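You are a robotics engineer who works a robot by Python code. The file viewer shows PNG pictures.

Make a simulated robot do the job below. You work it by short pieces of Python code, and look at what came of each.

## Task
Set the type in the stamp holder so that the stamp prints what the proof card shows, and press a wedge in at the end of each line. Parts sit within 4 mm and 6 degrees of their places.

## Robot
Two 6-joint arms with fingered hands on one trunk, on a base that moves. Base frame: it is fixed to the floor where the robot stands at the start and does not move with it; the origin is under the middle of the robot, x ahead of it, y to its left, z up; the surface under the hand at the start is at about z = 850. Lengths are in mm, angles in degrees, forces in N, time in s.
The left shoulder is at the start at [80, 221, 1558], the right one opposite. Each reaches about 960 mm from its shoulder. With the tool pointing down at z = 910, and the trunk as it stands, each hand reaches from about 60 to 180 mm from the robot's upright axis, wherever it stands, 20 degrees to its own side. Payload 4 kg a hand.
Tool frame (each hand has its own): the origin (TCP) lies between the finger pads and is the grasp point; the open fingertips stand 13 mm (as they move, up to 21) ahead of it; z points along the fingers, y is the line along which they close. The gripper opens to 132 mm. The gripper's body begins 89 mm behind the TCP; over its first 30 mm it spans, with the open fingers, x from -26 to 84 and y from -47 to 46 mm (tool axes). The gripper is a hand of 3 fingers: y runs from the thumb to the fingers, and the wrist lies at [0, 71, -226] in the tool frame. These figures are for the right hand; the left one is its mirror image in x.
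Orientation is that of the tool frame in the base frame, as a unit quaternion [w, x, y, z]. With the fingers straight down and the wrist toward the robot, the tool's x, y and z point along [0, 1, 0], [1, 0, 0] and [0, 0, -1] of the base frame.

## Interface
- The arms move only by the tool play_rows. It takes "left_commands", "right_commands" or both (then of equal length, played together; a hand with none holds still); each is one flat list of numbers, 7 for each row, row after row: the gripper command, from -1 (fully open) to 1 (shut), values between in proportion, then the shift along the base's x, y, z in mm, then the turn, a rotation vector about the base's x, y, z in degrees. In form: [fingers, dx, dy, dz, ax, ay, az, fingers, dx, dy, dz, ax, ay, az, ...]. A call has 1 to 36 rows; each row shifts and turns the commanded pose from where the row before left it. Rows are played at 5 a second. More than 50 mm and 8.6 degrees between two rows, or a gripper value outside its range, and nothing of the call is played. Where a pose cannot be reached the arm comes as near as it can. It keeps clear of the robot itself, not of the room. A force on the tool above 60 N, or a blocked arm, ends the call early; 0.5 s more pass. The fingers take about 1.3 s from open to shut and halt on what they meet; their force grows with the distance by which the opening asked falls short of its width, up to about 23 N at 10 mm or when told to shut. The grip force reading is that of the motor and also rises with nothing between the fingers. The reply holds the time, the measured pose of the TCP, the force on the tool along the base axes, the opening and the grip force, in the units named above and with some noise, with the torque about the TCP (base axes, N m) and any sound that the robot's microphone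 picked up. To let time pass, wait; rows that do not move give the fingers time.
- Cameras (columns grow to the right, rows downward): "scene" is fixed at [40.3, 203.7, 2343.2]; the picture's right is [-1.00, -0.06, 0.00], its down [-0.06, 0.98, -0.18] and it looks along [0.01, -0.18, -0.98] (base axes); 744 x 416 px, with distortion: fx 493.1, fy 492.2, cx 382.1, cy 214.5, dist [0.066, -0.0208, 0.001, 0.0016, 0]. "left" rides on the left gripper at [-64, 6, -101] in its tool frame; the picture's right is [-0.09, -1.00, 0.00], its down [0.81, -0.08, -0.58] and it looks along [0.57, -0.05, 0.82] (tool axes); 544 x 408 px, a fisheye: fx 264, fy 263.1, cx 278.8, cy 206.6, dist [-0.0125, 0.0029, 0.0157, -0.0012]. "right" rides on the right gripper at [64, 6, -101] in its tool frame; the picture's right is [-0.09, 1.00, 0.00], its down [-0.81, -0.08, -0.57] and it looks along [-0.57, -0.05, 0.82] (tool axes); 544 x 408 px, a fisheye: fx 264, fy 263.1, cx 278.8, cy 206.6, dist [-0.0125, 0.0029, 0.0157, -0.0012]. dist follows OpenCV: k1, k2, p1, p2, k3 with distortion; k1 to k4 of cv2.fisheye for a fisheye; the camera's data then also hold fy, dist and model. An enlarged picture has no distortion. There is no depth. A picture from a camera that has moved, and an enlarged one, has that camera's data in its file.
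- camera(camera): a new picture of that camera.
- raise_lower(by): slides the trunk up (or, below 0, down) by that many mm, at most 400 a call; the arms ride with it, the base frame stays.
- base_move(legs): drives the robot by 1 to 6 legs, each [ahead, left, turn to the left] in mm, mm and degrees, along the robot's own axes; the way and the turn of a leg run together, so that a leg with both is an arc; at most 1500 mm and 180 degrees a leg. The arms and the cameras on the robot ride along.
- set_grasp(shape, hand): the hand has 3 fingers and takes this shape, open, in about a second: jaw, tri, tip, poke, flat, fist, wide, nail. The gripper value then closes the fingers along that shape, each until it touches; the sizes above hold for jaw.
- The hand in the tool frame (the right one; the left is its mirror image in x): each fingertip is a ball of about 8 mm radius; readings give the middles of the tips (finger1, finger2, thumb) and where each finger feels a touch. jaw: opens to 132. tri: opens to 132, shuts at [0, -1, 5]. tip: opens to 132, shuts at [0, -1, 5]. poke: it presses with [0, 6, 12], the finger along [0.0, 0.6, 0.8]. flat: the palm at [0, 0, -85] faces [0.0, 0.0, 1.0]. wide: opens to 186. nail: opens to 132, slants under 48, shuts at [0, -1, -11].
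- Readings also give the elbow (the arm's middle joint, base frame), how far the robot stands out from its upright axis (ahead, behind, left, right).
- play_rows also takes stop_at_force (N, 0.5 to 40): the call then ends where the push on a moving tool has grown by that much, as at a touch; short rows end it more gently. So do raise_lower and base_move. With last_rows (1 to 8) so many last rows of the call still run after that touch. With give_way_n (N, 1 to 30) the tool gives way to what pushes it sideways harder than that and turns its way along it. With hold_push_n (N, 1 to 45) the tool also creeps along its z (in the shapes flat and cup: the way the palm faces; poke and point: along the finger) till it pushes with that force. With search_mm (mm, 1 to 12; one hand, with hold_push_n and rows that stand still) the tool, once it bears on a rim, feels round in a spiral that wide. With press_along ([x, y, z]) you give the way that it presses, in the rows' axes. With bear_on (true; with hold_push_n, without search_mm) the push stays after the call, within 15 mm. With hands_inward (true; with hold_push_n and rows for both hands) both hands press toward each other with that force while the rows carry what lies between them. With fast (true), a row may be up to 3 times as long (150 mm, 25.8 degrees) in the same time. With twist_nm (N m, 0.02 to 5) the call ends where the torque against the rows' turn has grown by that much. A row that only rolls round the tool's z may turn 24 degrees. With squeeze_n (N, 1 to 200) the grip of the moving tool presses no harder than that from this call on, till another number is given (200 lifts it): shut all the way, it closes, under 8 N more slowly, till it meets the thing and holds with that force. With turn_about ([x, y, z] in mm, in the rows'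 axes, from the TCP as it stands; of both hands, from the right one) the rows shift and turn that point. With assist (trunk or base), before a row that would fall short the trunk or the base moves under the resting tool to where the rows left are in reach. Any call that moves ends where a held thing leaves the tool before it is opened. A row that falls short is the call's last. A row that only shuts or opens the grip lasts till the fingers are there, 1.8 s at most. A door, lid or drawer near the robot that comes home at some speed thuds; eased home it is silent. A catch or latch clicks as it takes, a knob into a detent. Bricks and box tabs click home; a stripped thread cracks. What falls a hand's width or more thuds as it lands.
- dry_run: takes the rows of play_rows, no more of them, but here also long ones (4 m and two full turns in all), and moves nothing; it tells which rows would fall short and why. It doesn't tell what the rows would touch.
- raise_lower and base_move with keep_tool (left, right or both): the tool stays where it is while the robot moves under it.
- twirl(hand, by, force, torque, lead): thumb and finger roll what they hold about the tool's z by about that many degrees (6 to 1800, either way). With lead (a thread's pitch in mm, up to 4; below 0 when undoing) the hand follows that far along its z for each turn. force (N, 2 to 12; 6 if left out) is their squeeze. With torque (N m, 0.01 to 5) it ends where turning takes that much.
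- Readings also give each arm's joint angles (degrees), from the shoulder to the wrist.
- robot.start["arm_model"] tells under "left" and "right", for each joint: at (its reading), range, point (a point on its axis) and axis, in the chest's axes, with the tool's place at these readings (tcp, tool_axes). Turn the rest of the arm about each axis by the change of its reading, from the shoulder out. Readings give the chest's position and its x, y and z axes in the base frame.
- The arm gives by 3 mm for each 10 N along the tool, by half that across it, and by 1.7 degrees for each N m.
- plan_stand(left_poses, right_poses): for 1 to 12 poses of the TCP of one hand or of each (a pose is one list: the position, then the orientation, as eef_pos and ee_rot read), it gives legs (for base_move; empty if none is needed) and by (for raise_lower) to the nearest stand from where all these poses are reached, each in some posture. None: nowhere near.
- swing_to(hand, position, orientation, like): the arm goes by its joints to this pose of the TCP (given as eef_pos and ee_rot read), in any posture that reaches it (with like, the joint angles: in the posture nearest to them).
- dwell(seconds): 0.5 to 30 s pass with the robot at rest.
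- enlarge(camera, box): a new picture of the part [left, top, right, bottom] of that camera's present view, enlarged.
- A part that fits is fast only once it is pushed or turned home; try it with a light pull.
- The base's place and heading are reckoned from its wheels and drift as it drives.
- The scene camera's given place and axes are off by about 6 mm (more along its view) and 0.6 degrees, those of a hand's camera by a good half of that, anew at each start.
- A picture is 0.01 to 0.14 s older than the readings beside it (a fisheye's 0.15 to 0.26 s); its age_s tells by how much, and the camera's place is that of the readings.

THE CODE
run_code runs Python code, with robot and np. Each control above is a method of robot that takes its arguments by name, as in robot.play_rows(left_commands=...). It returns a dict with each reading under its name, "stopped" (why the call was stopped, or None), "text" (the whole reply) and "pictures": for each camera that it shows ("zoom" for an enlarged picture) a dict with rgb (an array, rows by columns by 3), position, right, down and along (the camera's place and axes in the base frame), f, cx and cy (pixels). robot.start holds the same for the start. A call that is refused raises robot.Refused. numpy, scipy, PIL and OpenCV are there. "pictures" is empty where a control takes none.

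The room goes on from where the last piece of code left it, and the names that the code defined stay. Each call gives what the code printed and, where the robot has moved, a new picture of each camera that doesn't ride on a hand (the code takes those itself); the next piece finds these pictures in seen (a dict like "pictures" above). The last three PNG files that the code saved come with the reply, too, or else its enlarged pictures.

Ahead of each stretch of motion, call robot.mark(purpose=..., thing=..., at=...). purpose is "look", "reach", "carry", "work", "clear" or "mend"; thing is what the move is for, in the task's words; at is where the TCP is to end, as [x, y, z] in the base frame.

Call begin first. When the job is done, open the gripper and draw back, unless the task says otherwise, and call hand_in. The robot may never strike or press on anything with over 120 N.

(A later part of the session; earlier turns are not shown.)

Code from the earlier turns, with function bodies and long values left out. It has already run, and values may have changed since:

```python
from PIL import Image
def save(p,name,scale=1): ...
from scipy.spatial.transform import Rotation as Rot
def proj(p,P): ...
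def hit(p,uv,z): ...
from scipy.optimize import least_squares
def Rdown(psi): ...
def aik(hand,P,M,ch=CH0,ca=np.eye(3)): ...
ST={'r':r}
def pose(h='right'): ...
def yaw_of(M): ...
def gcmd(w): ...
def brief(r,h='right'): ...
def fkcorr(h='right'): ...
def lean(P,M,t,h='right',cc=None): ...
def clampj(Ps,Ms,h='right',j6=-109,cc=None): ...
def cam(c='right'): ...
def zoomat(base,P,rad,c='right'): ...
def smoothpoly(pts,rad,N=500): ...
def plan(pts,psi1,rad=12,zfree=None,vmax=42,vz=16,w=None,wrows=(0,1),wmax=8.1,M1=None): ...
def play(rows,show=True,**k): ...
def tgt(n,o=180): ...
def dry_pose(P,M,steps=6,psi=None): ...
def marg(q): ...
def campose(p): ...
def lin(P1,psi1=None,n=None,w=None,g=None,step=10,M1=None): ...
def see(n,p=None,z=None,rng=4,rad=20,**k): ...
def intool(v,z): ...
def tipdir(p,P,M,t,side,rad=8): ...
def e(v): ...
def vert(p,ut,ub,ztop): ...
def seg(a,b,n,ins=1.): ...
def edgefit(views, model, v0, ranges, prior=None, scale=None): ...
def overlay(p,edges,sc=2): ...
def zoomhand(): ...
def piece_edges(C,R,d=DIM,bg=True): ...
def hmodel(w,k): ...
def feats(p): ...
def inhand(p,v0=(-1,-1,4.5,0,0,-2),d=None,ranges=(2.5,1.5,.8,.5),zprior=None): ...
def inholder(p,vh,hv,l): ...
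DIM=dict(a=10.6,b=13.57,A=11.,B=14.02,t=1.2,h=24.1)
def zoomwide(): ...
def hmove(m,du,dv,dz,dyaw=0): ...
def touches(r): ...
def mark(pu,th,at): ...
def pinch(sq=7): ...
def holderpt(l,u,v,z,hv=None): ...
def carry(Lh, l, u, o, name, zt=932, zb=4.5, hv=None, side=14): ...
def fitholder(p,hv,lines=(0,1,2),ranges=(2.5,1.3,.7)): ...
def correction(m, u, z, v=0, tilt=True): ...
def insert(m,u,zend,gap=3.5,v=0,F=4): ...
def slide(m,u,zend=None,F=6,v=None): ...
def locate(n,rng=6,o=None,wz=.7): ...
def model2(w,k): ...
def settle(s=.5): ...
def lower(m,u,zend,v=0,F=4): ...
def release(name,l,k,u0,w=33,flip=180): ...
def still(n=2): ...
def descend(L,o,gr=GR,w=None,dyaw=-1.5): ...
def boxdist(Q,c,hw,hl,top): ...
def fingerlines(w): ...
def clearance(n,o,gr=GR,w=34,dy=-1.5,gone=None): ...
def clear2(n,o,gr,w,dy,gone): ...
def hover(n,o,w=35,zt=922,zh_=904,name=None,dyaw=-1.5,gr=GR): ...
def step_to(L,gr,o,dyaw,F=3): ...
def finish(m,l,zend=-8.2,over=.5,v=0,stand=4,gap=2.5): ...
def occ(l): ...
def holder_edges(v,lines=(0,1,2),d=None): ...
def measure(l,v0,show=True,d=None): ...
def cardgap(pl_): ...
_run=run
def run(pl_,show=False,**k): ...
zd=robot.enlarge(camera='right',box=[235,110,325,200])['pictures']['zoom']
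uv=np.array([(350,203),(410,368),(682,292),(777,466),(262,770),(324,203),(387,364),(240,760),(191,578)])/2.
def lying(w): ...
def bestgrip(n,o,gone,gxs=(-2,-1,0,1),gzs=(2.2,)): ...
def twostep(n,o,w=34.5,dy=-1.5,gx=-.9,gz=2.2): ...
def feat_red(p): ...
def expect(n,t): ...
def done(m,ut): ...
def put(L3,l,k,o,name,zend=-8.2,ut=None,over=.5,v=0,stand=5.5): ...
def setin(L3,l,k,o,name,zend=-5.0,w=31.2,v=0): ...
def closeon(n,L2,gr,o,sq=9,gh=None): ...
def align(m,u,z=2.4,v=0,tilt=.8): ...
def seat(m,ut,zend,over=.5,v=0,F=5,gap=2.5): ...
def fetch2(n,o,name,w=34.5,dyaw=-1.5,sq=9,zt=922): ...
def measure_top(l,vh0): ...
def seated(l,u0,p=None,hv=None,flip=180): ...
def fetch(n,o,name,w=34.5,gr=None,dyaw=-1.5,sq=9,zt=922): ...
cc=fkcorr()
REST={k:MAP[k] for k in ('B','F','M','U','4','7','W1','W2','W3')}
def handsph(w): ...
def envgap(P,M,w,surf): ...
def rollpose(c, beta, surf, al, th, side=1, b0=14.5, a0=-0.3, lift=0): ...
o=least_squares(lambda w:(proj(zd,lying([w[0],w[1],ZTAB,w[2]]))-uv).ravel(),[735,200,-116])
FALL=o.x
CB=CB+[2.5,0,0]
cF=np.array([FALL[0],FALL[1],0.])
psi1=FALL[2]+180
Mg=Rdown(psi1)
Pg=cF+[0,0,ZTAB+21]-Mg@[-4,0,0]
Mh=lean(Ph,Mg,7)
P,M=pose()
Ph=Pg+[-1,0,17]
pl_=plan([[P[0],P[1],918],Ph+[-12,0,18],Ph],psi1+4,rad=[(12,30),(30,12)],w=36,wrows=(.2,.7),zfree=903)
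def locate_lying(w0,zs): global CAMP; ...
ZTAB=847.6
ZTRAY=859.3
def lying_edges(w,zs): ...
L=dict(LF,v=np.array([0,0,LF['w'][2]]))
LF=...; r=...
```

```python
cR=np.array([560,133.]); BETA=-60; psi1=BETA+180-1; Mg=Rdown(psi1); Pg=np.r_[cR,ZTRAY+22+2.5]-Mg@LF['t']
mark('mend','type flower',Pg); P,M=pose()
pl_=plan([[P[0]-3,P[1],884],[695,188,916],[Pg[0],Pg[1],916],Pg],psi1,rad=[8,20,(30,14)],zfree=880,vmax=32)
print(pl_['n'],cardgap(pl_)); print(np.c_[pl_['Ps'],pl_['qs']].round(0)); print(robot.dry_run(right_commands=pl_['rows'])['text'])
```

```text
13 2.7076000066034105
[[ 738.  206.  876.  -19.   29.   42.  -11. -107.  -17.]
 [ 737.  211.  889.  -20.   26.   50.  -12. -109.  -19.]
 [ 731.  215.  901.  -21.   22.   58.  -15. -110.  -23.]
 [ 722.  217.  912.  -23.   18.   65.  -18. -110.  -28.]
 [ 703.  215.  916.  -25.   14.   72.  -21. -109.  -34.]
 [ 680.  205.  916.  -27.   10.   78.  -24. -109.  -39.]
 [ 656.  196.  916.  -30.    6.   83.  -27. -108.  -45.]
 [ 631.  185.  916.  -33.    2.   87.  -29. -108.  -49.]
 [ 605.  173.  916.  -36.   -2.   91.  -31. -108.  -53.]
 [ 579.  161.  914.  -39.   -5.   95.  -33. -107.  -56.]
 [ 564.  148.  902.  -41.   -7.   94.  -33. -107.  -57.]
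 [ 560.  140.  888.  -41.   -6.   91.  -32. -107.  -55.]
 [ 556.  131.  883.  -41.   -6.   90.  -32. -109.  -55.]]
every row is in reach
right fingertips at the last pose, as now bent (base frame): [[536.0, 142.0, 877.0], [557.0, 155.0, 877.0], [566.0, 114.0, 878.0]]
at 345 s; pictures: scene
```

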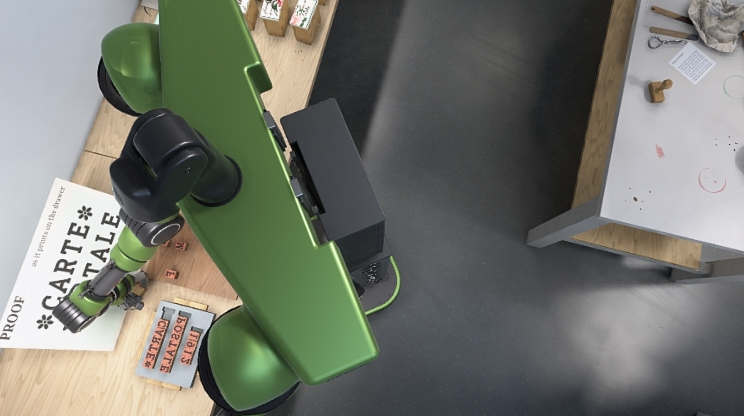

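```python
_d=clampj.__defaults__; clampj.__defaults__=('right',-112.3,None)
pl_=plan([[P[0]-14,P[1]+1,881],[680,190,912],[Pg[0],Pg[1],912],Pg],psi1,rad=[8,20,(30,14)],zfree=870,vmax=32)
clampj.__defaults__=_d
print(pl_['n'],cardgap(pl_)); print(np.c_[pl_['Ps'],pl_['qs']].round(0))
r=_run(pl_,show=False); settle(); brief(ST['r']); LF=locate_lying([*cR,BETA],ZTRAY+2.5)
```

```text
11 8.052731056595473
[[ 732.  206.  876.  -20.   28.   44.  -12. -108.  -18.]
 [ 722.  212.  888.  -22.   23.   53.  -15. -109.  -22.]
 [ 712.  214.  901.  -23.   19.   62.  -17. -111.  -27.]
 [ 691.  208.  911.  -26.   15.   70.  -21. -112.  -33.]
 [ 665.  197.  912.  -28.   10.   77.  -24. -112.  -39.]
 [ 640.  185.  912.  -31.    5.   82.  -27. -112.  -45.]
 [ 613.  171.  912.  -34.    1.   88.  -30. -111.  -50.]
 [ 586.  157.  912.  -38.   -3.   92.  -32. -110.  -54.]
 [ 563.  143.  904.  -41.   -6.   94.  -33. -109.  -57.]
 [ 558.  136.  889.  -41.   -6.   92.  -32. -108.  -55.]
 [ 556.  131.  883.  -41.   -6.   90.  -32. -109.  -55.]]
t 347.9 stop None pos [574.0, 148.7, 906.7] yaw 117.8 zax [0.027, 0.05, -0.998] F [-0.6, 0.4, 0.3] w 18.4 gf 0.0 q [-39.8, -5.1, 0.0, 93.6, -32.3, -109.8, -55.6] tips [[11.9, 17.2, 4.4], [-12.3, 18.1, 5.4], [-0.3, -19.0, 4.1]]
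lying [559.22 135.14 -65.99 861.59] 0.021 [0, 5, 2, 1, 3] top in tool [19.26 -4.89 21.36]
at 348 s; pictures: scene, l.png
```

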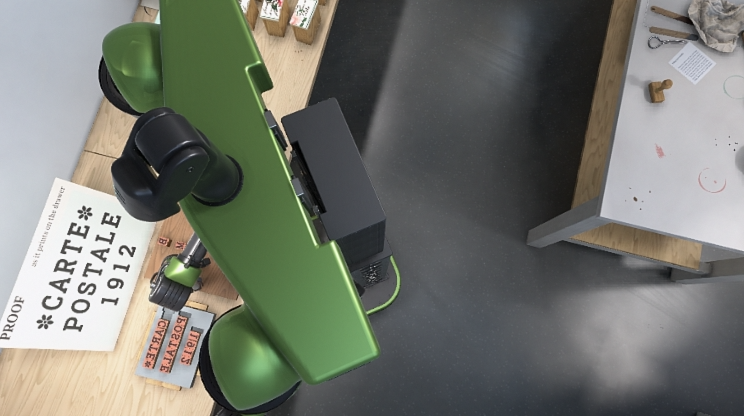

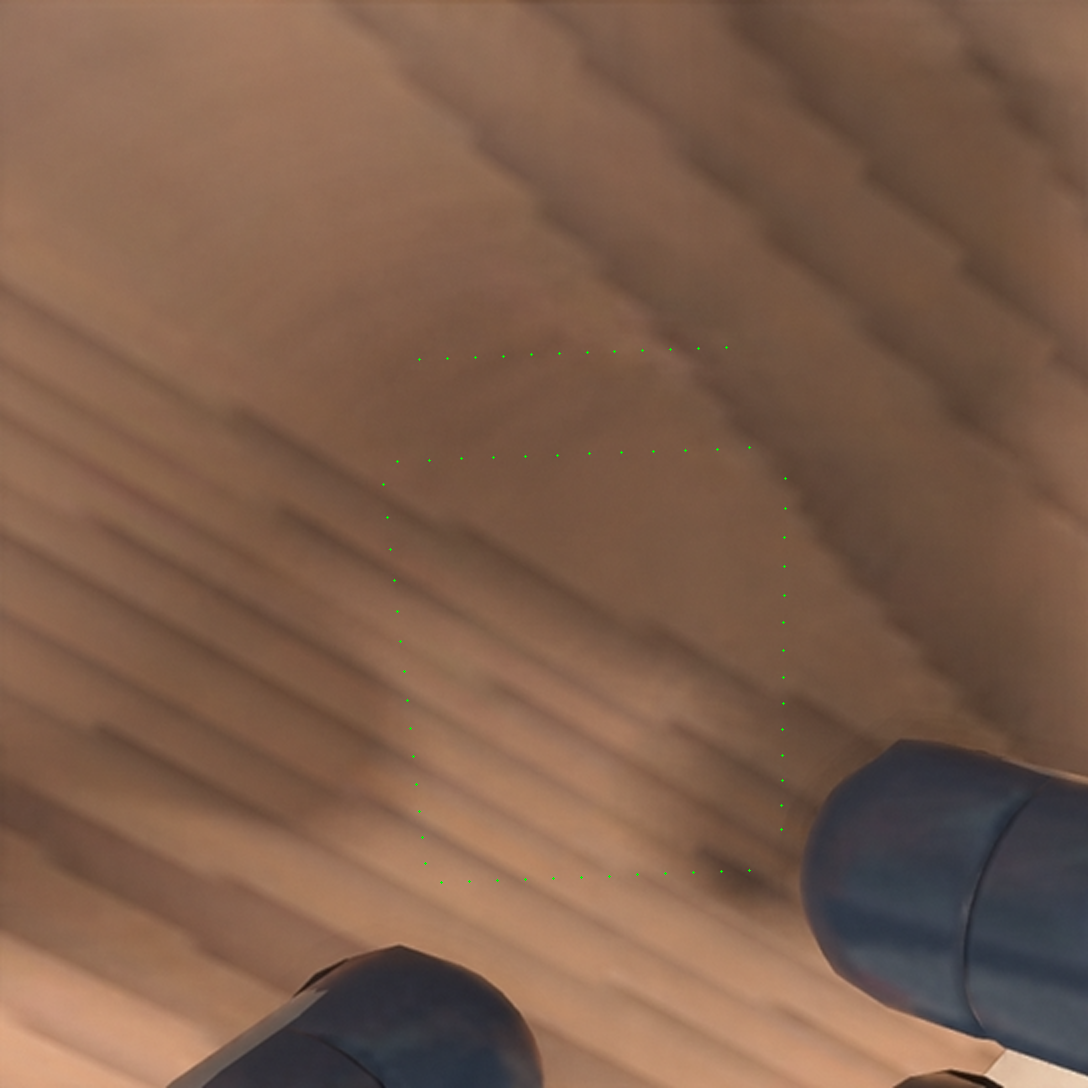

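```python
print(r['stopped']); print([l for l in r['text'].split('\n') if 'right' in l or 'sound' in l or 'hear' in l])
pd2=cam(); save(pd2,'a.png',2)
zs_=robot.enlarge(camera='scene',box=[120,235,230,330])['pictures']['zoom']; save(zs_,'c.png',1.5)
```

```text
stopped in row 11 (right hand): the held thing left the tool; the commanded pose is now the measured one
['right_eef_pos: [571.6, 147.9, 905.3]', 'right_ee_rot: [0.017, -0.242, 0.97, 0.02]', 'right_contact_force: [0.8, -0.4, 0.8]', 'right_moment: [0.02, -0.01, 0.01]', 'right_grip_width: 18.1', 'right_grasp_force: 7.5', 'right_shape: tip', 'right_fingertips: [[12.2, 13.8, 3.9], [-12.2, 14.3, 3.8], [0.1, -13.9, 1.5]]', 'right_joint angles: [-39.8, -5.2, 0.0, 93.6, -32.3, -109.7, -55.6]', 'right_elbow: [396.9, -115.0, 1180.8]', "right joints allow a turn about the tool's z of: [10.0, -110.0]", 'stopped in row 11 (right hand): the held thing left the tool; the commanded pose is now the measured one']
at 348 s; pictures: a.png, c.png
```

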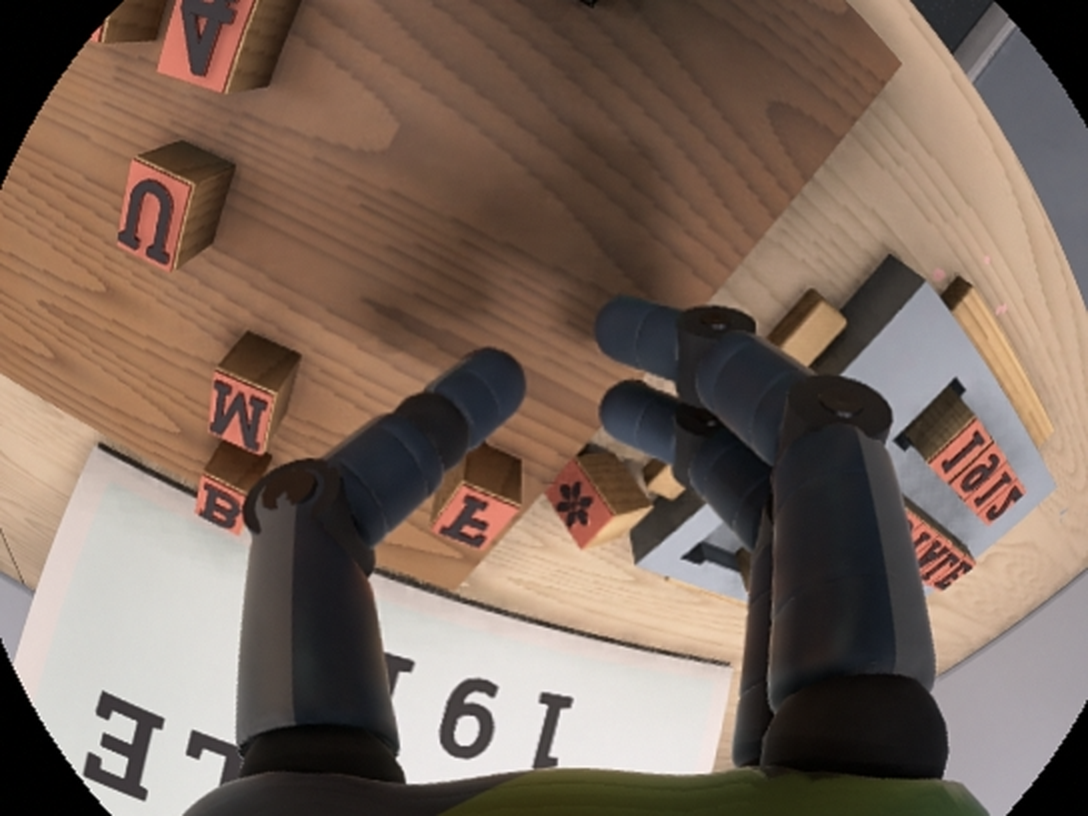

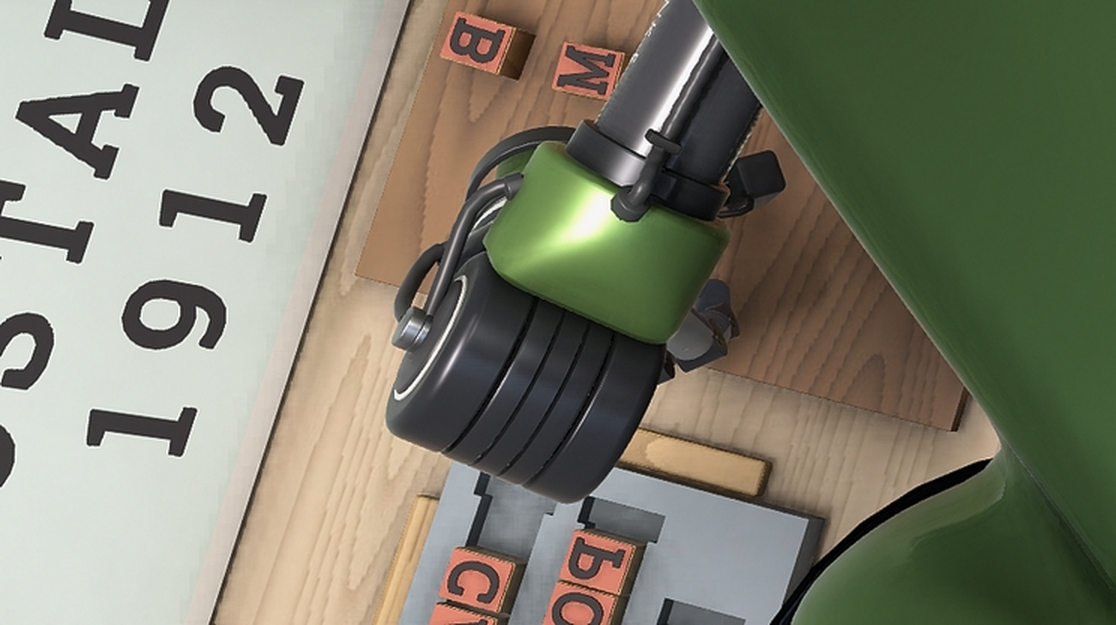

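```python
p=cam(); save(p,'h.png',2)
z1=robot.enlarge(camera='right',box=[242,198,342,298])['pictures']['zoom']; save(z1,'z1.png',1.5)
ps=cam('scene'); zs=zoomat(ps,[640,195,865],70,'scene'); save(zs,'zs.png',1.5)
print(p['position'],p['along'],pose()[0])
```

```text
[ 511.6  117.1 1004.3] [ 0.55  0.26 -0.79] [574.  148.7 906.7]
at 348 s; pictures: h.png, z1.png, zs.png
```

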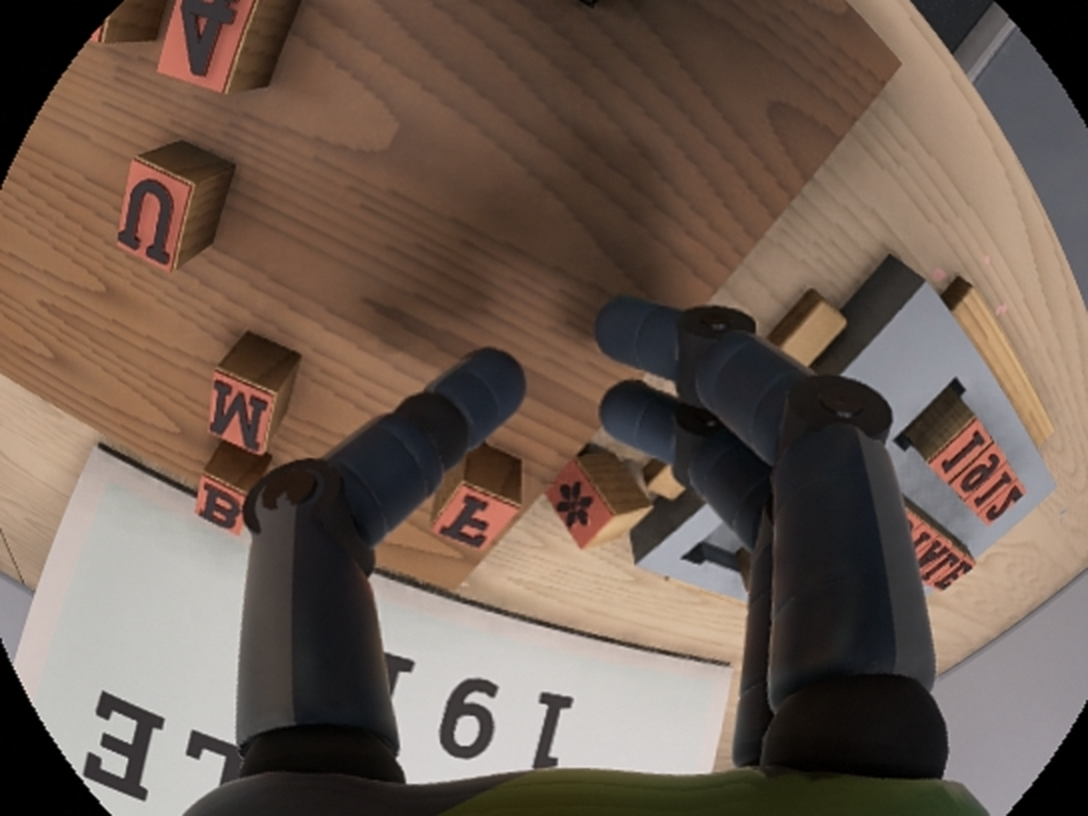

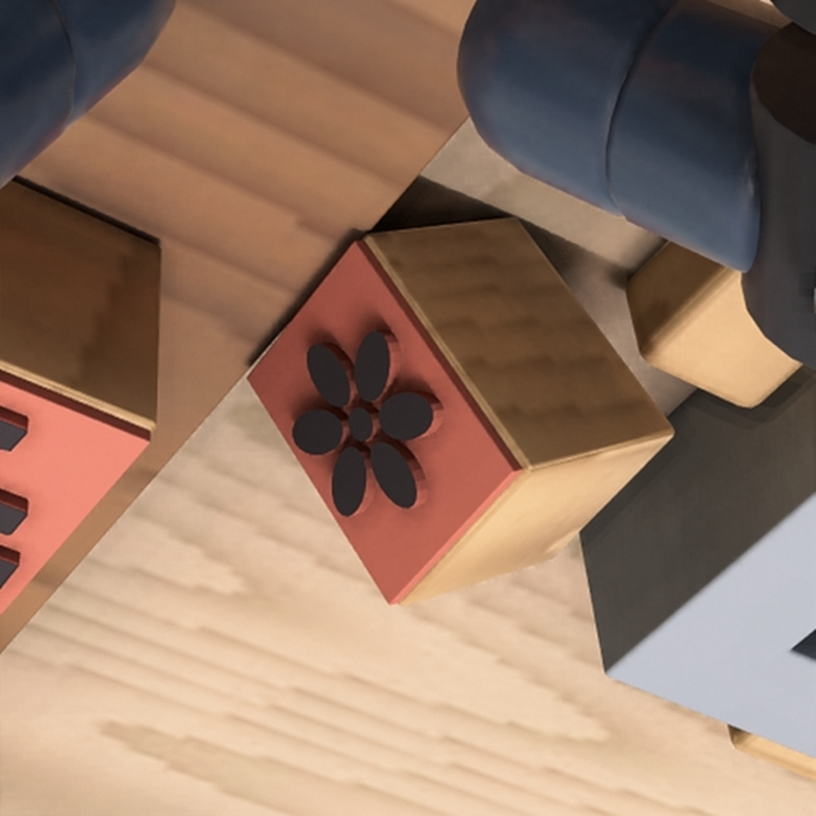

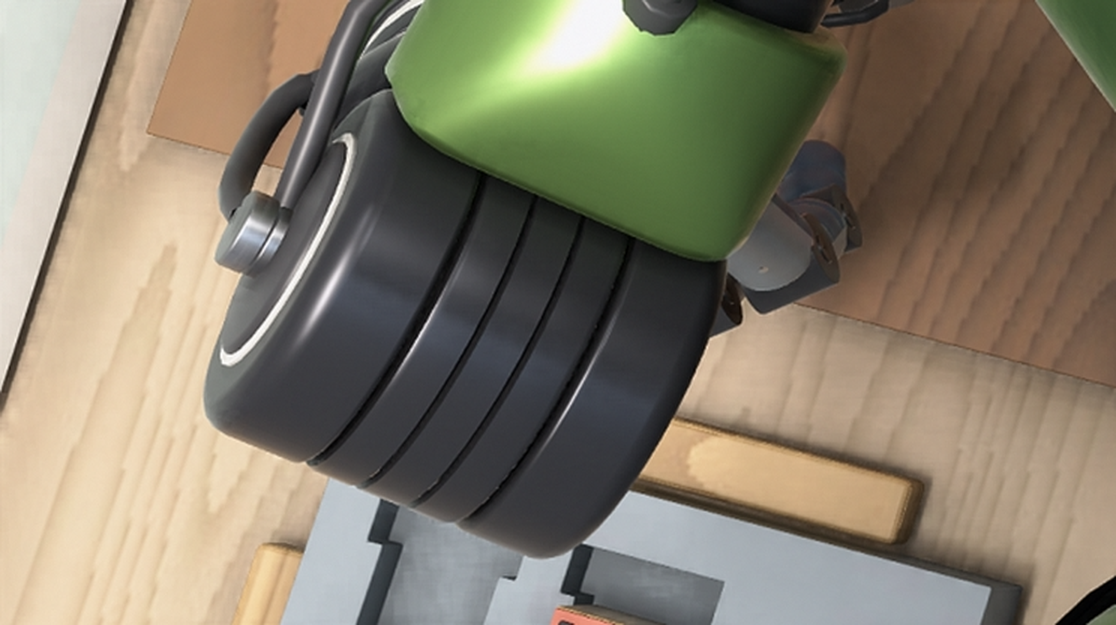

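```python
px=np.array([(362,238),(248,375),(392,603),(521,470),(517,217),(672,432)],float); px=(px+.5)/1.5-.5
a,b,A,B,t,h=10.6,13.57,11,14.02,1.2,24.4
best=[]
for sx in (1,-1):
  Q=np.array([[sx*a,-b,0],[-sx*a,-b,0],[-sx*a,b,0],[sx*a,b,0],[sx*A,-B,h],[sx*A,B,h]])
  for k in range(20):
    rv=Rot.random(random_state=k).as_rotvec()
    o=least_squares(lambda w:(proj(z1,w[:3]+Q@Rot.from_rotvec(w[3:]).as_matrix().T)-px).ravel(),np.r_[640,190,870,rv])
    best.append((o.cost,sx,o.x))
best.sort(key=lambda x:x[0]); c,sx,w=best[0]; print(c,sx,w); R_=Rot.from_rotvec(w[3:]).as_matrix(); print(R_)
cor=np.array([[i*A,j*B,k] for i in(1,-1) for j in(1,-1) for k in (t,25.7)]); print(np.c_[cor,w[:3]+cor@R_.T].round(1))
```

```text
3.3146859517505813 1 [640.11 183.8  872.06   0.21   2.7    1.43]
[[-0.99  0.08  0.14]
 [ 0.16  0.55  0.82]
 [-0.01  0.83 -0.56]]
[[ 11.   14.    1.2 630.6 194.3 882.9]
 [ 11.   14.   25.7 634.  214.3 869.2]
 [ 11.  -14.    1.2 628.2 178.8 859.7]
 [ 11.  -14.   25.7 631.6 198.8 846. ]
 [-11.   14.    1.2 652.3 190.8 883.1]
 [-11.   14.   25.7 655.7 210.8 869.3]
 [-11.  -14.    1.2 649.9 175.2 859.9]
 [-11.  -14.   25.7 653.3 195.2 846.1]]
at 348 s; pictures: none, as the robot has not moved
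```

```python
WF=w.copy(); RF=R_.copy()
print(handsph(30).round(1)); print(REST)
u15=lambda a,b:(np.array([a,b])+.5)/1.5-.5
print('batten foot',hit(z1,u15(627,286),847.6),hit(z1,u15(667,240),847.6))
for z in (855,857,859,861): print(z,hit(z1,u15(645,360),z),hit(z1,u15(750,406),z))
print('tray edge',hit(z1,u15(470,118),859.3),hit(z1,u15(0,655),859.3),hit(z1,u15(247,375),859.3))
print('holder corner',hit(z1,u15(606,673),871),hit(z1,u15(580,538),847.6),hit(z1,u15(815,492),871))
z2=robot.enlarge(camera='right',box=[330,100,480,250])['pictures']['zoom']; save(z2,'z2.png',1.5)
```

```text
[[  12.    23.     5.     8.5]
 [  12.    37.   -13.     9. ]
 [  12.    45.   -30.    10. ]
 [  12.    51.   -45.    12. ]
 [  12.    39.   -70.    12. ]
 [ -12.    23.     5.     8.5]
 [ -12.    37.   -13.     9. ]
 [ -12.    45.   -30.    10. ]
 [ -12.    51.   -45.    12. ]
 [ -12.    39.   -70.    12. ]
 [   0.   -23.     4.     9.3]
 [   0.   -34.   -15.    10. ]
 [   0.   -48.   -44.    13. ]
 [   0.   -37.   -70.    13. ]
 [   0.     0.  -115.    42. ]
 [   0.    25.  -115.    32. ]
 [   0.   -25.  -115.    32. ]
 [  68.     5.  -104.    22. ]
 [   0.    35.  -170.    55. ]
 [   0.    71.  -226.    62. ]]
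{'B': array([681.01,  54.97, -12.61]), 'F': array([644.84, 149.33,  -8.71]), 'M': array([629.46,  64.21,  -6.81]), 'U': array([570.18,  30.9 , -10.41]), '4': array([518.63,  40.14,  -6.41]), '7': array([510.99,  -2.42,  -6.61]), 'W1': array([470.98, 118.66, -10.41]), 'W2': array([462.2 ,  69.59, -10.41]), 'W3': array([453.24,  20.79, -10.41])}
batten foot [[635.42 213.01 847.6 ]] [[627.99 213.82 847.6 ]]
855 [[638.46 215.41 855.  ]] [[640.74 229.58 855.  ]]
857 [[636.77 214.09 857.  ]] [[639.01 228.08 857.  ]]
859 [[635.07 212.78 859.  ]] [[637.28 226.57 859.  ]]
861 [[633.37 211.46 861.  ]] [[635.55 225.06 861.  ]]
tray edge [[612.29 181.89 859.3 ]] [[703.85 165.31 859.3 ]] [[651.05 175.04 859.3 ]]
holder corner [[669.32 224.19 871.  ]] [[674.38 227.5  847.6 ]] [[635.57 230.16 871.  ]]
at 348 s; pictures: z2.png
```

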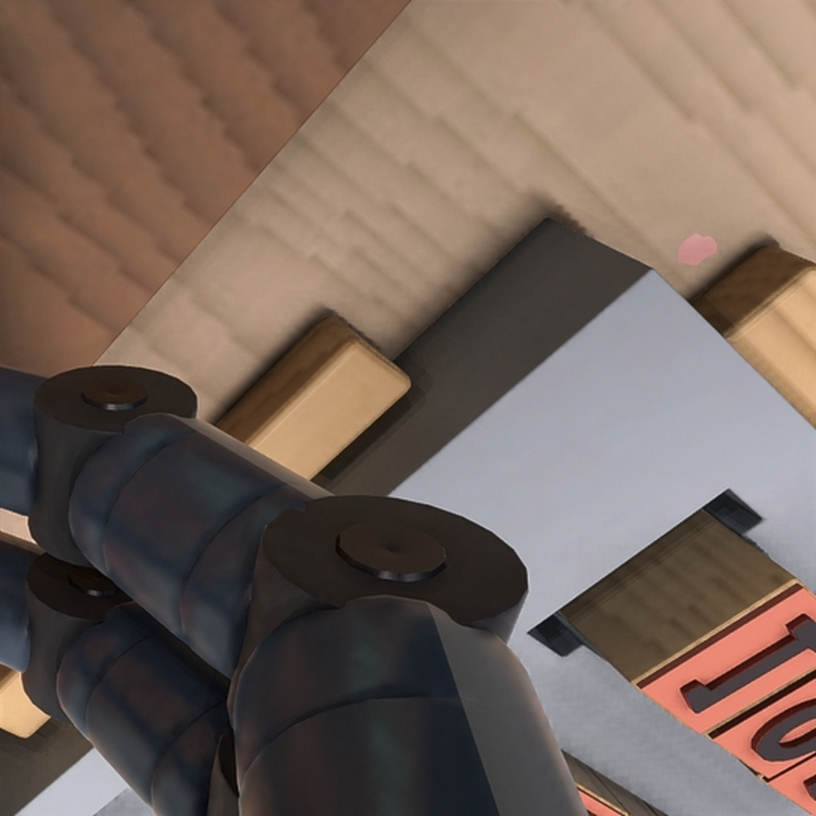

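```python
def lean_edges(C,R,d=DIM):
    a,b,A,B,t=[d[k] for k in 'abABt']; L=[]
    L=[(seg([a,-b,0],[a,b,0],14),[1,0,0],'red',1,.03),(seg([-a,-b,0],[-a,b,0],14),[-1,0,0],'red',1,.03),(seg([-a,b,0],[a,b,0],12),[0,1,0],'red',1,.03),(seg([-a,-b,0],[a,-b,0],12),[0,-1,0],'red',1,.03)]
    return [(C+Q@R.T,R@np.array(N,float),f,s_,th) for Q,N,f,s_,th in L]
def leanR(yaw,tilt):
    # body x horizontal; foot points toward direction yaw and down; tilt from upright
    f=np.array([np.cos(np.radians(yaw)),np.sin(np.radians(yaw)),0]); t=np.radians(tilt)
    ez=f*np.sin(t)+np.array([0,0,-np.cos(t)]); ey=f*np.cos(t)+np.array([0,0,np.sin(t)]); return np.stack([np.cross(ey,ez),ey,ez],1)
def leanpose(w,surf=847.6):
    R=leanR(w[2],w[3]); low=min((R@[0,-14.02+1.3,25.7])[2],(R@[0,-14.02,24.4])[2]); return np.array([w[0],w[1],surf-low]),R
Q=np.array([[a,-b,0],[-a,-b,0],[-a,b,0],[a,b,0],[A,-B,h],[A,B,h]])
def f_(w):
    C,R=leanpose(w); return (proj(z1,C+Q@R.T)-px).ravel()
o=least_squares(f_,[640,184,80,56]); WL=o.x; print(WL,o.cost); CL,RL=leanpose(WL); print(CL,RL)
cc=fkcorr()
def grip_on(C,R,gy,gz,phi,gx=0):
    # tool pose: closing axis = body x; middle of the tips at body (gx,gy,gz); finger line phi from body y
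    f=np.radians(phi); tx=-(R[:,1]*np.cos(f)+R[:,2]*np.sin(f)); ty=R[:,0]; M=np.stack([tx,ty,np.cross(tx,ty)],1)
    return C+R@[gx,gy,gz]-M@[0,-.3,4.7],M
e_t=np.array([.177,.984,0]); 
def obst(W):
    d1=np.hypot(np.maximum(0,(W-[651.05,175.04,0])@e_t),np.maximum(0,W[:,2]-859.3))
    d2=np.sqrt(np.maximum(0,-(W-[635.4,213,0])@e_t)**2+np.maximum(0,W[:,2]-858.6)**2+np.maximum(0,(W-[635.4,213,0])@[.984,-.177,0])**2)
    d3=np.hypot(np.maximum(0,-(W-[634.1,227.5,0])@e_t),np.maximum(0,W[:,2]-871))
    return np.array([d1,d2,d3,boxdist(W,REST['F'],11.1,14,886.5)])
res=[]
for phi in range(36,60,2):
  for gy in np.arange(0,7,.5):
    for gz in np.arange(9,17,.5):
        P,M=grip_on(CL,RL,gy,gz,phi); S=handsph(30); W=P+S[:,:3]@M.T; cl=(obst(W)-S[:,3]).min(1)
        c=np.cos(np.radians(phi))*12; s_=np.sin(np.radians(phi))*12; mg=min(14-gy-c,gz-s_-1.2,24.6-gz-s_)
        res.append((min(mg,cl.min()),phi,gy,gz,mg,*cl))
res.sort(reverse=True); print(np.array(res[:8]).round(1))
_,phi,gy,gz=res[0][:4]; P,M=grip_on(CL,RL,gy,gz,phi); print(P,M,yaw_of(M),aik('right',P+[0,0,1.9],M,*cc))
for yaw in (80,90,100,110,120):
  for c in ((575,140),(590,110),(540,120)):
    for rho in (24,):
        C2,R2=leanpose([c[0],c[1],yaw,rho],859.3); P2,M2=grip_on(C2,R2,gy,gz,phi); S=handsph(22); W=P2+S[:,:3]@M2.T
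        print(yaw,c,rho,aik('right',P2+[0,0,1.9],M2,*cc).round(0),(W[:,2]-S[:,3]-859.3).min().round(1),envgap(P2+[0,0,1.9],M2,34,859.3).round(0))
```

```text
[639.37 183.34  80.86  55.84] 6.475369497726775
[639.37 183.34 872.9 ] [[-0.99  0.09  0.13]
 [ 0.16  0.55  0.82]
 [ 0.    0.83 -0.56]]
[[ 2.1 52.   4.  13.   2.1  2.3  3.   9.5 21.8]
 [ 2.1 52.   4.5 13.   2.1  2.8  3.3  9.2 22. ]
 [ 2.  50.   4.  13.   2.3  2.   3.4  9.5 21.9]
 [ 2.  50.   4.  12.5  2.1  2.   3.8  9.9 21.5]
 [ 1.9 50.   4.  13.5  1.9  2.1  3.   9.1 22.2]
 [ 1.9 54.   5.  13.   1.9  3.7  3.2  8.9 22.2]
 [ 1.9 54.   4.5 13.   1.9  3.2  2.9  9.2 22. ]
 [ 1.9 54.   4.  13.   1.9  2.7  2.6  9.5 21.8]]
[641.09 195.91 873.6 ] [[-0.16 -0.99  0.01]
 [-0.99  0.16  0.07]
 [-0.07  0.   -1.  ]] 170.85804002926358 [-34.11  -2.89  85.56 -39.29 -68.73 -98.25]
80 (575, 140) 24 [ -45.    6.   72.  -44.  -97. -107.] 4.0 [ 10. 124.  19.]
80 (590, 110) 24 [ -41.    2.   77.  -45.  -95. -110.] 4.0 [ 11. 107.  19.]
80 (540, 120) 24 [ -49.    1.   78.  -43. -100. -104.] 4.0 [ 17. 152.  19.]
90 (575, 140) 24 [ -47.    3.   75.  -46.  -92. -112.] 4.0 [ 13. 130.  19.]
90 (590, 110) 24 [ -44.   -0.   80.  -47.  -90. -115.] 4.0 [  5. 112.  19.]
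90 (540, 120) 24 [ -52.   -1.   80.  -45.  -95. -110.] 4.0 [ 13. 157.  19.]
100 (575, 140) 24 [ -49.    0.   79.  -47.  -87. -118.] 4.0 [ 17. 136.  19.]
100 (590, 110) 24 [ -46.   -3.   83.  -48.  -84. -121.] 4.0 [  3. 118.  19.]
100 (540, 120) 24 [ -54.   -4.   83.  -47.  -90. -115.] 4.0 [ 12. 164.  19.]
110 (575, 140) 24 [ -51.   -3.   82.  -48.  -81. -124.] 4.0 [ 22. 142.  19.]
110 (590, 110) 24 [ -48.   -7.   86.  -49.  -78. -126.] 4.0 [  5. 124.  19.]
110 (540, 120) 24 [ -57.   -7.   86.  -48.  -85. -120.] 4.0 [  5. 172.  19.]
120 (575, 140) 24 [ -53.   -6.   86.  -49.  -75. -129.] 4.0 [ 29. 148.  19.]
120 (590, 110) 24 [ -49.  -10.   90.  -49.  -72. -132.] 4.0 [ 10. 128.  19.]
120 (540, 120) 24 [ -59.  -10.   89.  -49.  -79. -125.] 4.0 [ -1. 178.  19.]
at 348 s; pictures: none, as the robot has not moved
```

```python
GL=(4.25,13.,52)
Pg,Mg=grip_on(CL,RL,*GL); Pg=Pg+[0,0,1.9]; P,M=pose()
mark('mend','type flower',Pg)
Ph=Pg-Mg[:,2]*26
pl_=plan([[P[0]+3,P[1]+3,917],[Ph[0],Ph[1],917],Ph],yaw_of(Mg),rad=[(8,30),(30,12)],w=33,wrows=(.1,.6),M1=Mg)
print(pl_['n'],pl_['dpsi'],cardgap(pl_)); print(pl_['Ps'].round(0).tolist())
r=run(pl_); settle(); brief(ST['r'])
def locate_lean(w0,surf=847.6):
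    p=cam(); C,R=leanpose(w0,surf); zz=zoomat(p,C+R@[0,0,10],26)
    w,info=edgefit([zz],lambda w,k:lean_edges(*leanpose(np.r_[w[:3],w0[3]],surf+w[3])),np.r_[w0[:3],0],(4,2,1,.6),prior=lambda w:np.full(4,w[3]*.05))
    C,R=leanpose(np.r_[w[:3],w0[3]],surf+w[3]); P,M=campose(zz); Image.fromarray(overlay(zz,lean_edges(C,R),1)).save('l.png')
    Pg,Mg=grip_on(C,R,*GL); Pg=Pg+[0,0,1.9]
    print('lean',w,round(info['med'],3),info['cnt'],'to go (tool)',M.T@(Pg-P),np.degrees(Rot.from_matrix(Mg@M.T).as_rotvec())); return dict(w=np.r_[w[:3],w0[3]],dz=w[3],C=C,R=R,P=P,M=M,Pg=Pg,Mg=Mg,zz=zz)
LL=locate_lean(WL); save(cam(),'h.png',2)
```

```text
9 53.02105200105311 85.48849267237162
[[577.0, 152.0, 912.0], [585.0, 157.0, 916.0], [595.0, 163.0, 917.0], [604.0, 170.0, 917.0], [613.0, 176.0, 917.0], [623.0, 182.0, 917.0], [632.0, 189.0, 915.0], [641.0, 194.0, 907.0], [641.0, 194.0, 902.0]]
t 350.8 stop None pos [639.5, 194.2, 901.1] yaw 170.7 zax [0.011, 0.067, -0.998] F [0.8, -0.4, -0.7] w 31.2 gf 0.1 q [-34.2, -4.1, 0.0, 91.4, -37.9, -72.4, -101.2] tips [[12.1, 23.5, 5.7], [-12.2, 24.4, 4.6], [0.3, -24.8, 4.3]]
lean [637.89 183.44  82.61   0.78] 0.093 [14, 14, 12, 12] to go (tool) [-0.43  1.08 24.46] [-0.05 -0.19  1.81]
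at 351 s; pictures: scene, l.png, h.png
```

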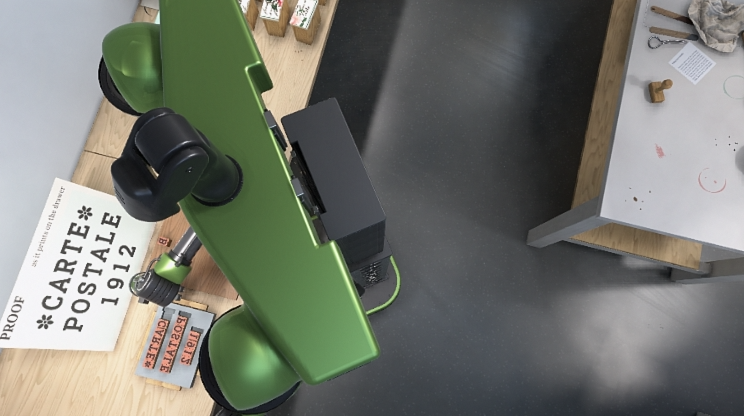

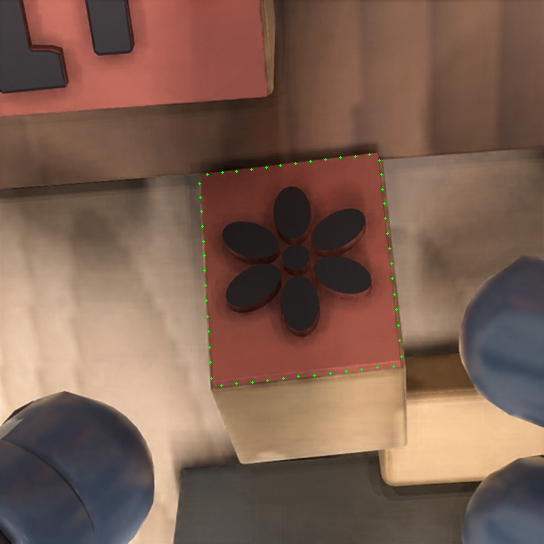

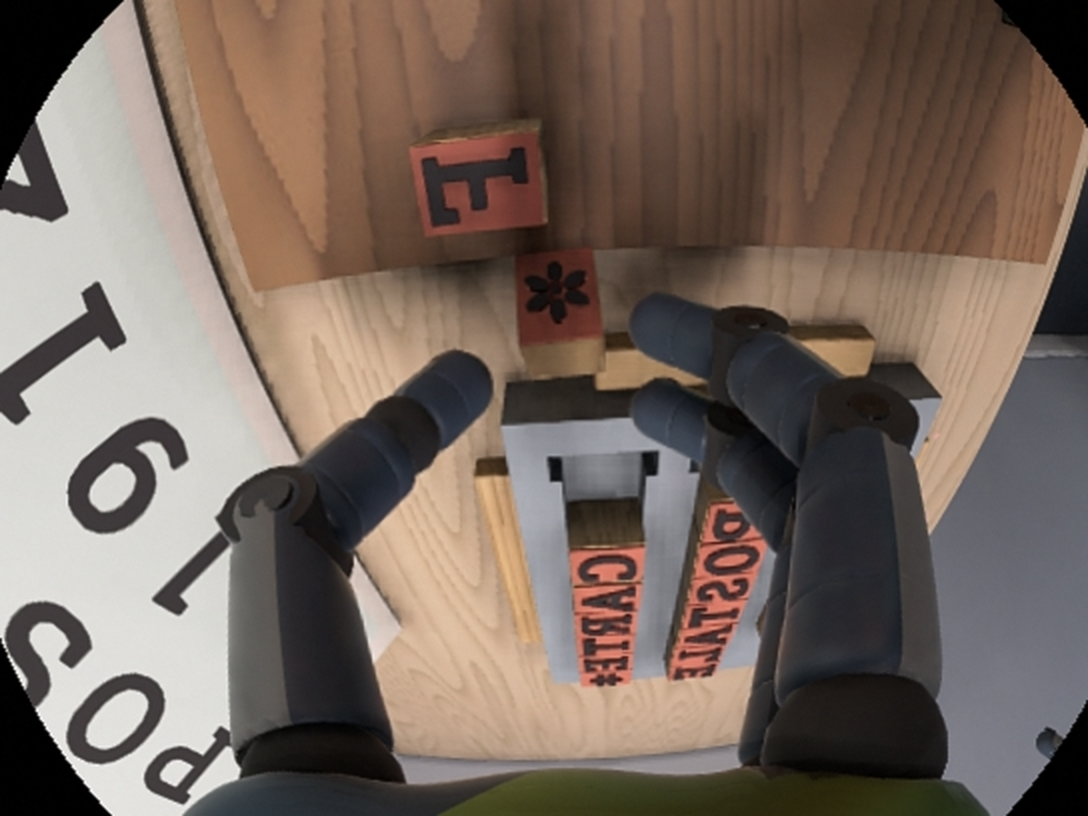

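```python
def go_lean(LL,F=3,fr=((.6,.15),(.4,.3),(0,.3),(0,.25))):
    Pg=LL['Pg']+LL['Mg']@[1.0,0,0]; d=LL['M'].T@(Pg-LL['P']); rv=np.degrees(Rot.from_matrix(LL['Mg']@LL['M'].T).as_rotvec())*.7; rows=[]
    for fx,fz in fr: rows+=[ST['g'],*(LL['M']@[d[0]*fx,d[1]*fx,d[2]*fz]),*(rv*fx)]
    r=play(rows,stop_at_force=F,show=False); print(r['stopped'],r['right_contact_force'],touches(r)); settle()
go_lean(LL); LL=locate_lean(LL['w']); save(cam(),'h.png',2); brief(ST['r'])
```

```text
None [0.7, -0.1, 0.0] []
lean [638.8  183.79  82.55   1.92] 0.085 [14, 14, 12, 12] to go (tool) [-0.46 -0.42 -0.2 ] [ 0.09 -0.15  0.48]
t 352.8 stop None pos [637.4, 196.0, 877.6] yaw 172.1 zax [0.005, 0.068, -0.998] F [-0.3, 0.5, -0.3] w 31.2 gf 0.0 q [-34.3, -3.3, 0.0, 86.4, -38.6, -68.5, -99.5] tips [[12.1, 23.5, 5.7], [-12.2, 24.4, 4.6], [0.3, -24.8, 4.3]]
at 353 s; pictures: scene, l.png, h.png
```

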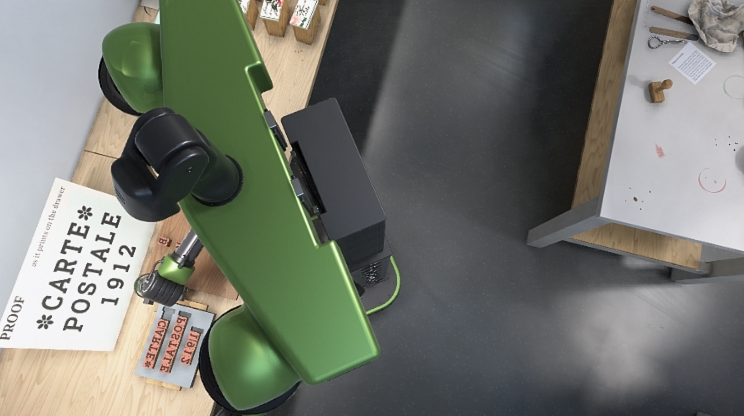

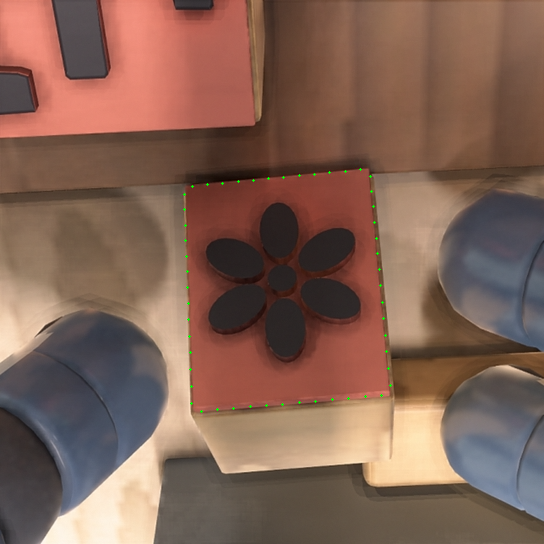

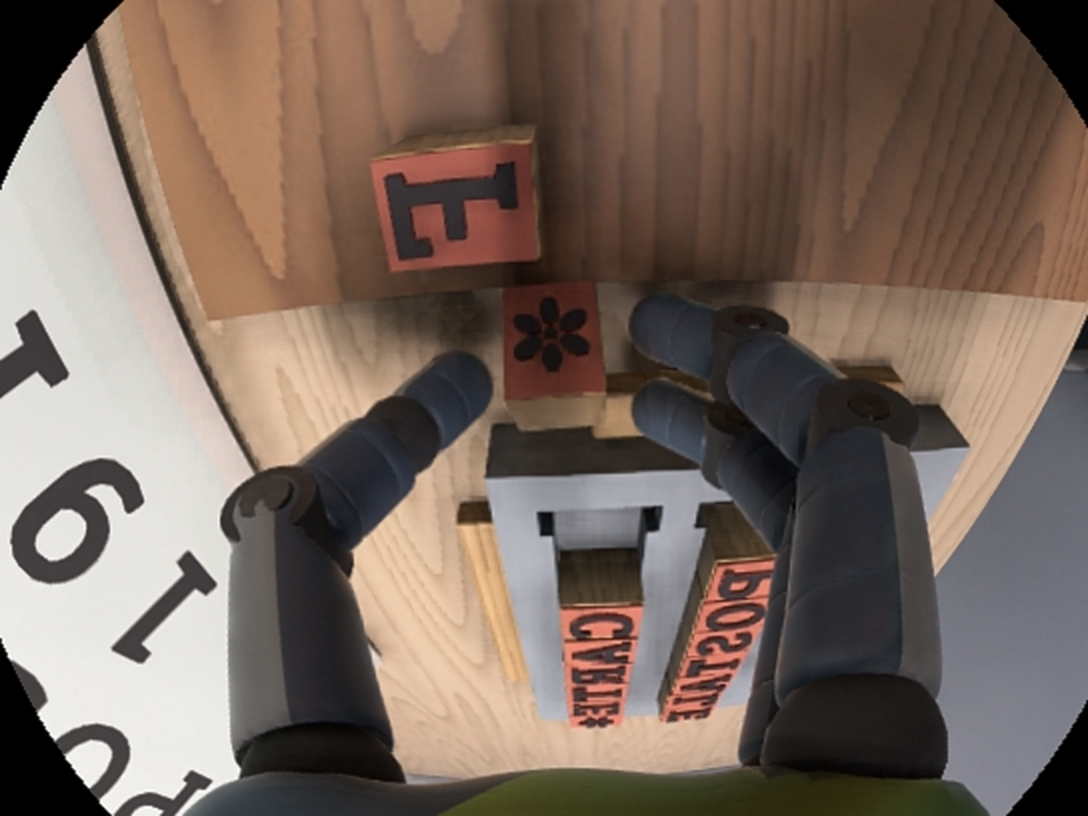

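```python
g=gcmd(15); r=play([g,0,0,0,0,0,0]*3,squeeze_n=9); print(touches(r)); settle()
def lean_inhand(C0,R0):
    zz=zoomhand(); P,M=campose(zz)
    def model(w,k):
        C=P+M@w[:3]; R=M@Rot.from_rotvec(np.radians(w[3:])).as_matrix()@R0
        E=lean_edges(C,R); A,B,h=11,14.02,24.4
        ex=[(seg([-A,B,h],[A,B,h],10),R@[0,0,1],'lum',0,.03)]
        return E+[(C+Q@R.T,N,f,s_,th) for Q,N,f,s_,th in ex]
    w,info=edgefit([zz],model,np.r_[C0,0,0,0],(2.5,1.2,.6),prior=lambda w:np.r_[w[3:]*.03])
    Image.fromarray(overlay(zz,model(w,0),1)).save('l.png'); R=Rot.from_rotvec(np.radians(w[3:])).as_matrix()@R0
    print('in hand',w,round(info['med'],3),info['cnt'],'tips in body',[(R.T@(np.array(t)-[1,0,-1.9]-w[:3])).round(1) for t in ST['r']['right_fingertips']]); return w[:3],R
C_t=LL['M'].T@(LL['C']-LL['P']); R_t=LL['M'].T@LL['R']
C_t,R_t=lean_inhand(C_t,R_t); brief(ST['r'])
```

```text
t 353.9 stop None pos [637.4, 196.0, 877.6] yaw 172.1 zax [0.005, 0.068, -0.998] F [-0.4, -0.1, 0.1] w 20.2 gf 9.2 q [-34.3, -3.3, 0.0, 86.4, -38.6, -68.5, -99.5] tips [[12.2, 17.3, 4.4], [-12.9, 18.0, 5.4], [0.2, -16.6, 3.4]]
['right_touch: [[10.7, 11.3, 4.8], [-11.7, 12.1, 5.4], [0.3, -10.2, 4.3]]']
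in hand [12.28  0.62  0.24  1.    1.24 -1.68] 0.051 [14, 14, 12, 12, 10] tips in body [array([16.7, -3.4,  5. ]), array([16.5, 11.7, 25.1]), array([-17.6,   3.7,  13. ])]
t 354.4 stop None pos [637.4, 196.0, 877.6] yaw 172.1 zax [0.005, 0.068, -0.998] F [-0.1, -0.3, -0.4] w 20.2 gf 8.6 q [-34.3, -3.3, 0.0, 86.4, -38.6, -68.5, -99.5] tips [[12.2, 17.3, 4.4], [-12.9, 18.0, 5.4], [0.2, -16.6, 3.4]]
at 354 s; pictures: scene, l.png
```

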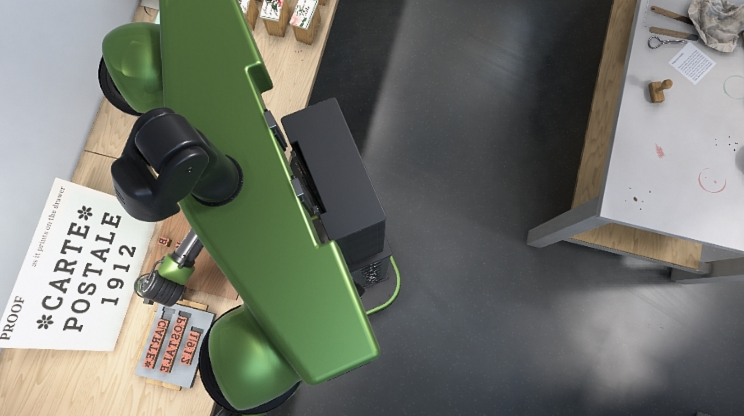

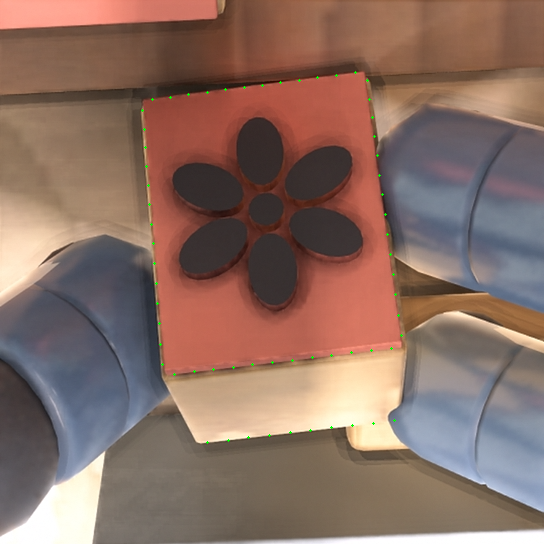

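```python
r=settle(1.0); print(r['right_grip_width'],r['right_grasp_force'],touches(r))
C_t2,R_t2=lean_inhand(C_t,R_t)
```

```text
20.1 9.0 ['right_touch: [[11.0, 11.7, 4.4], [-11.7, 11.6, 4.8], [0.1, -9.4, 4.0]]']
in hand [12.29  0.69  0.39  0.23 -0.35  0.11] 0.051 [14, 14, 12, 12, 10] tips in body [array([16.7, -3.3,  4.8]), array([16.5, 11.7, 25. ]), array([-17.6,   3.7,  13. ])]
at 355 s; pictures: scene, l.png
```

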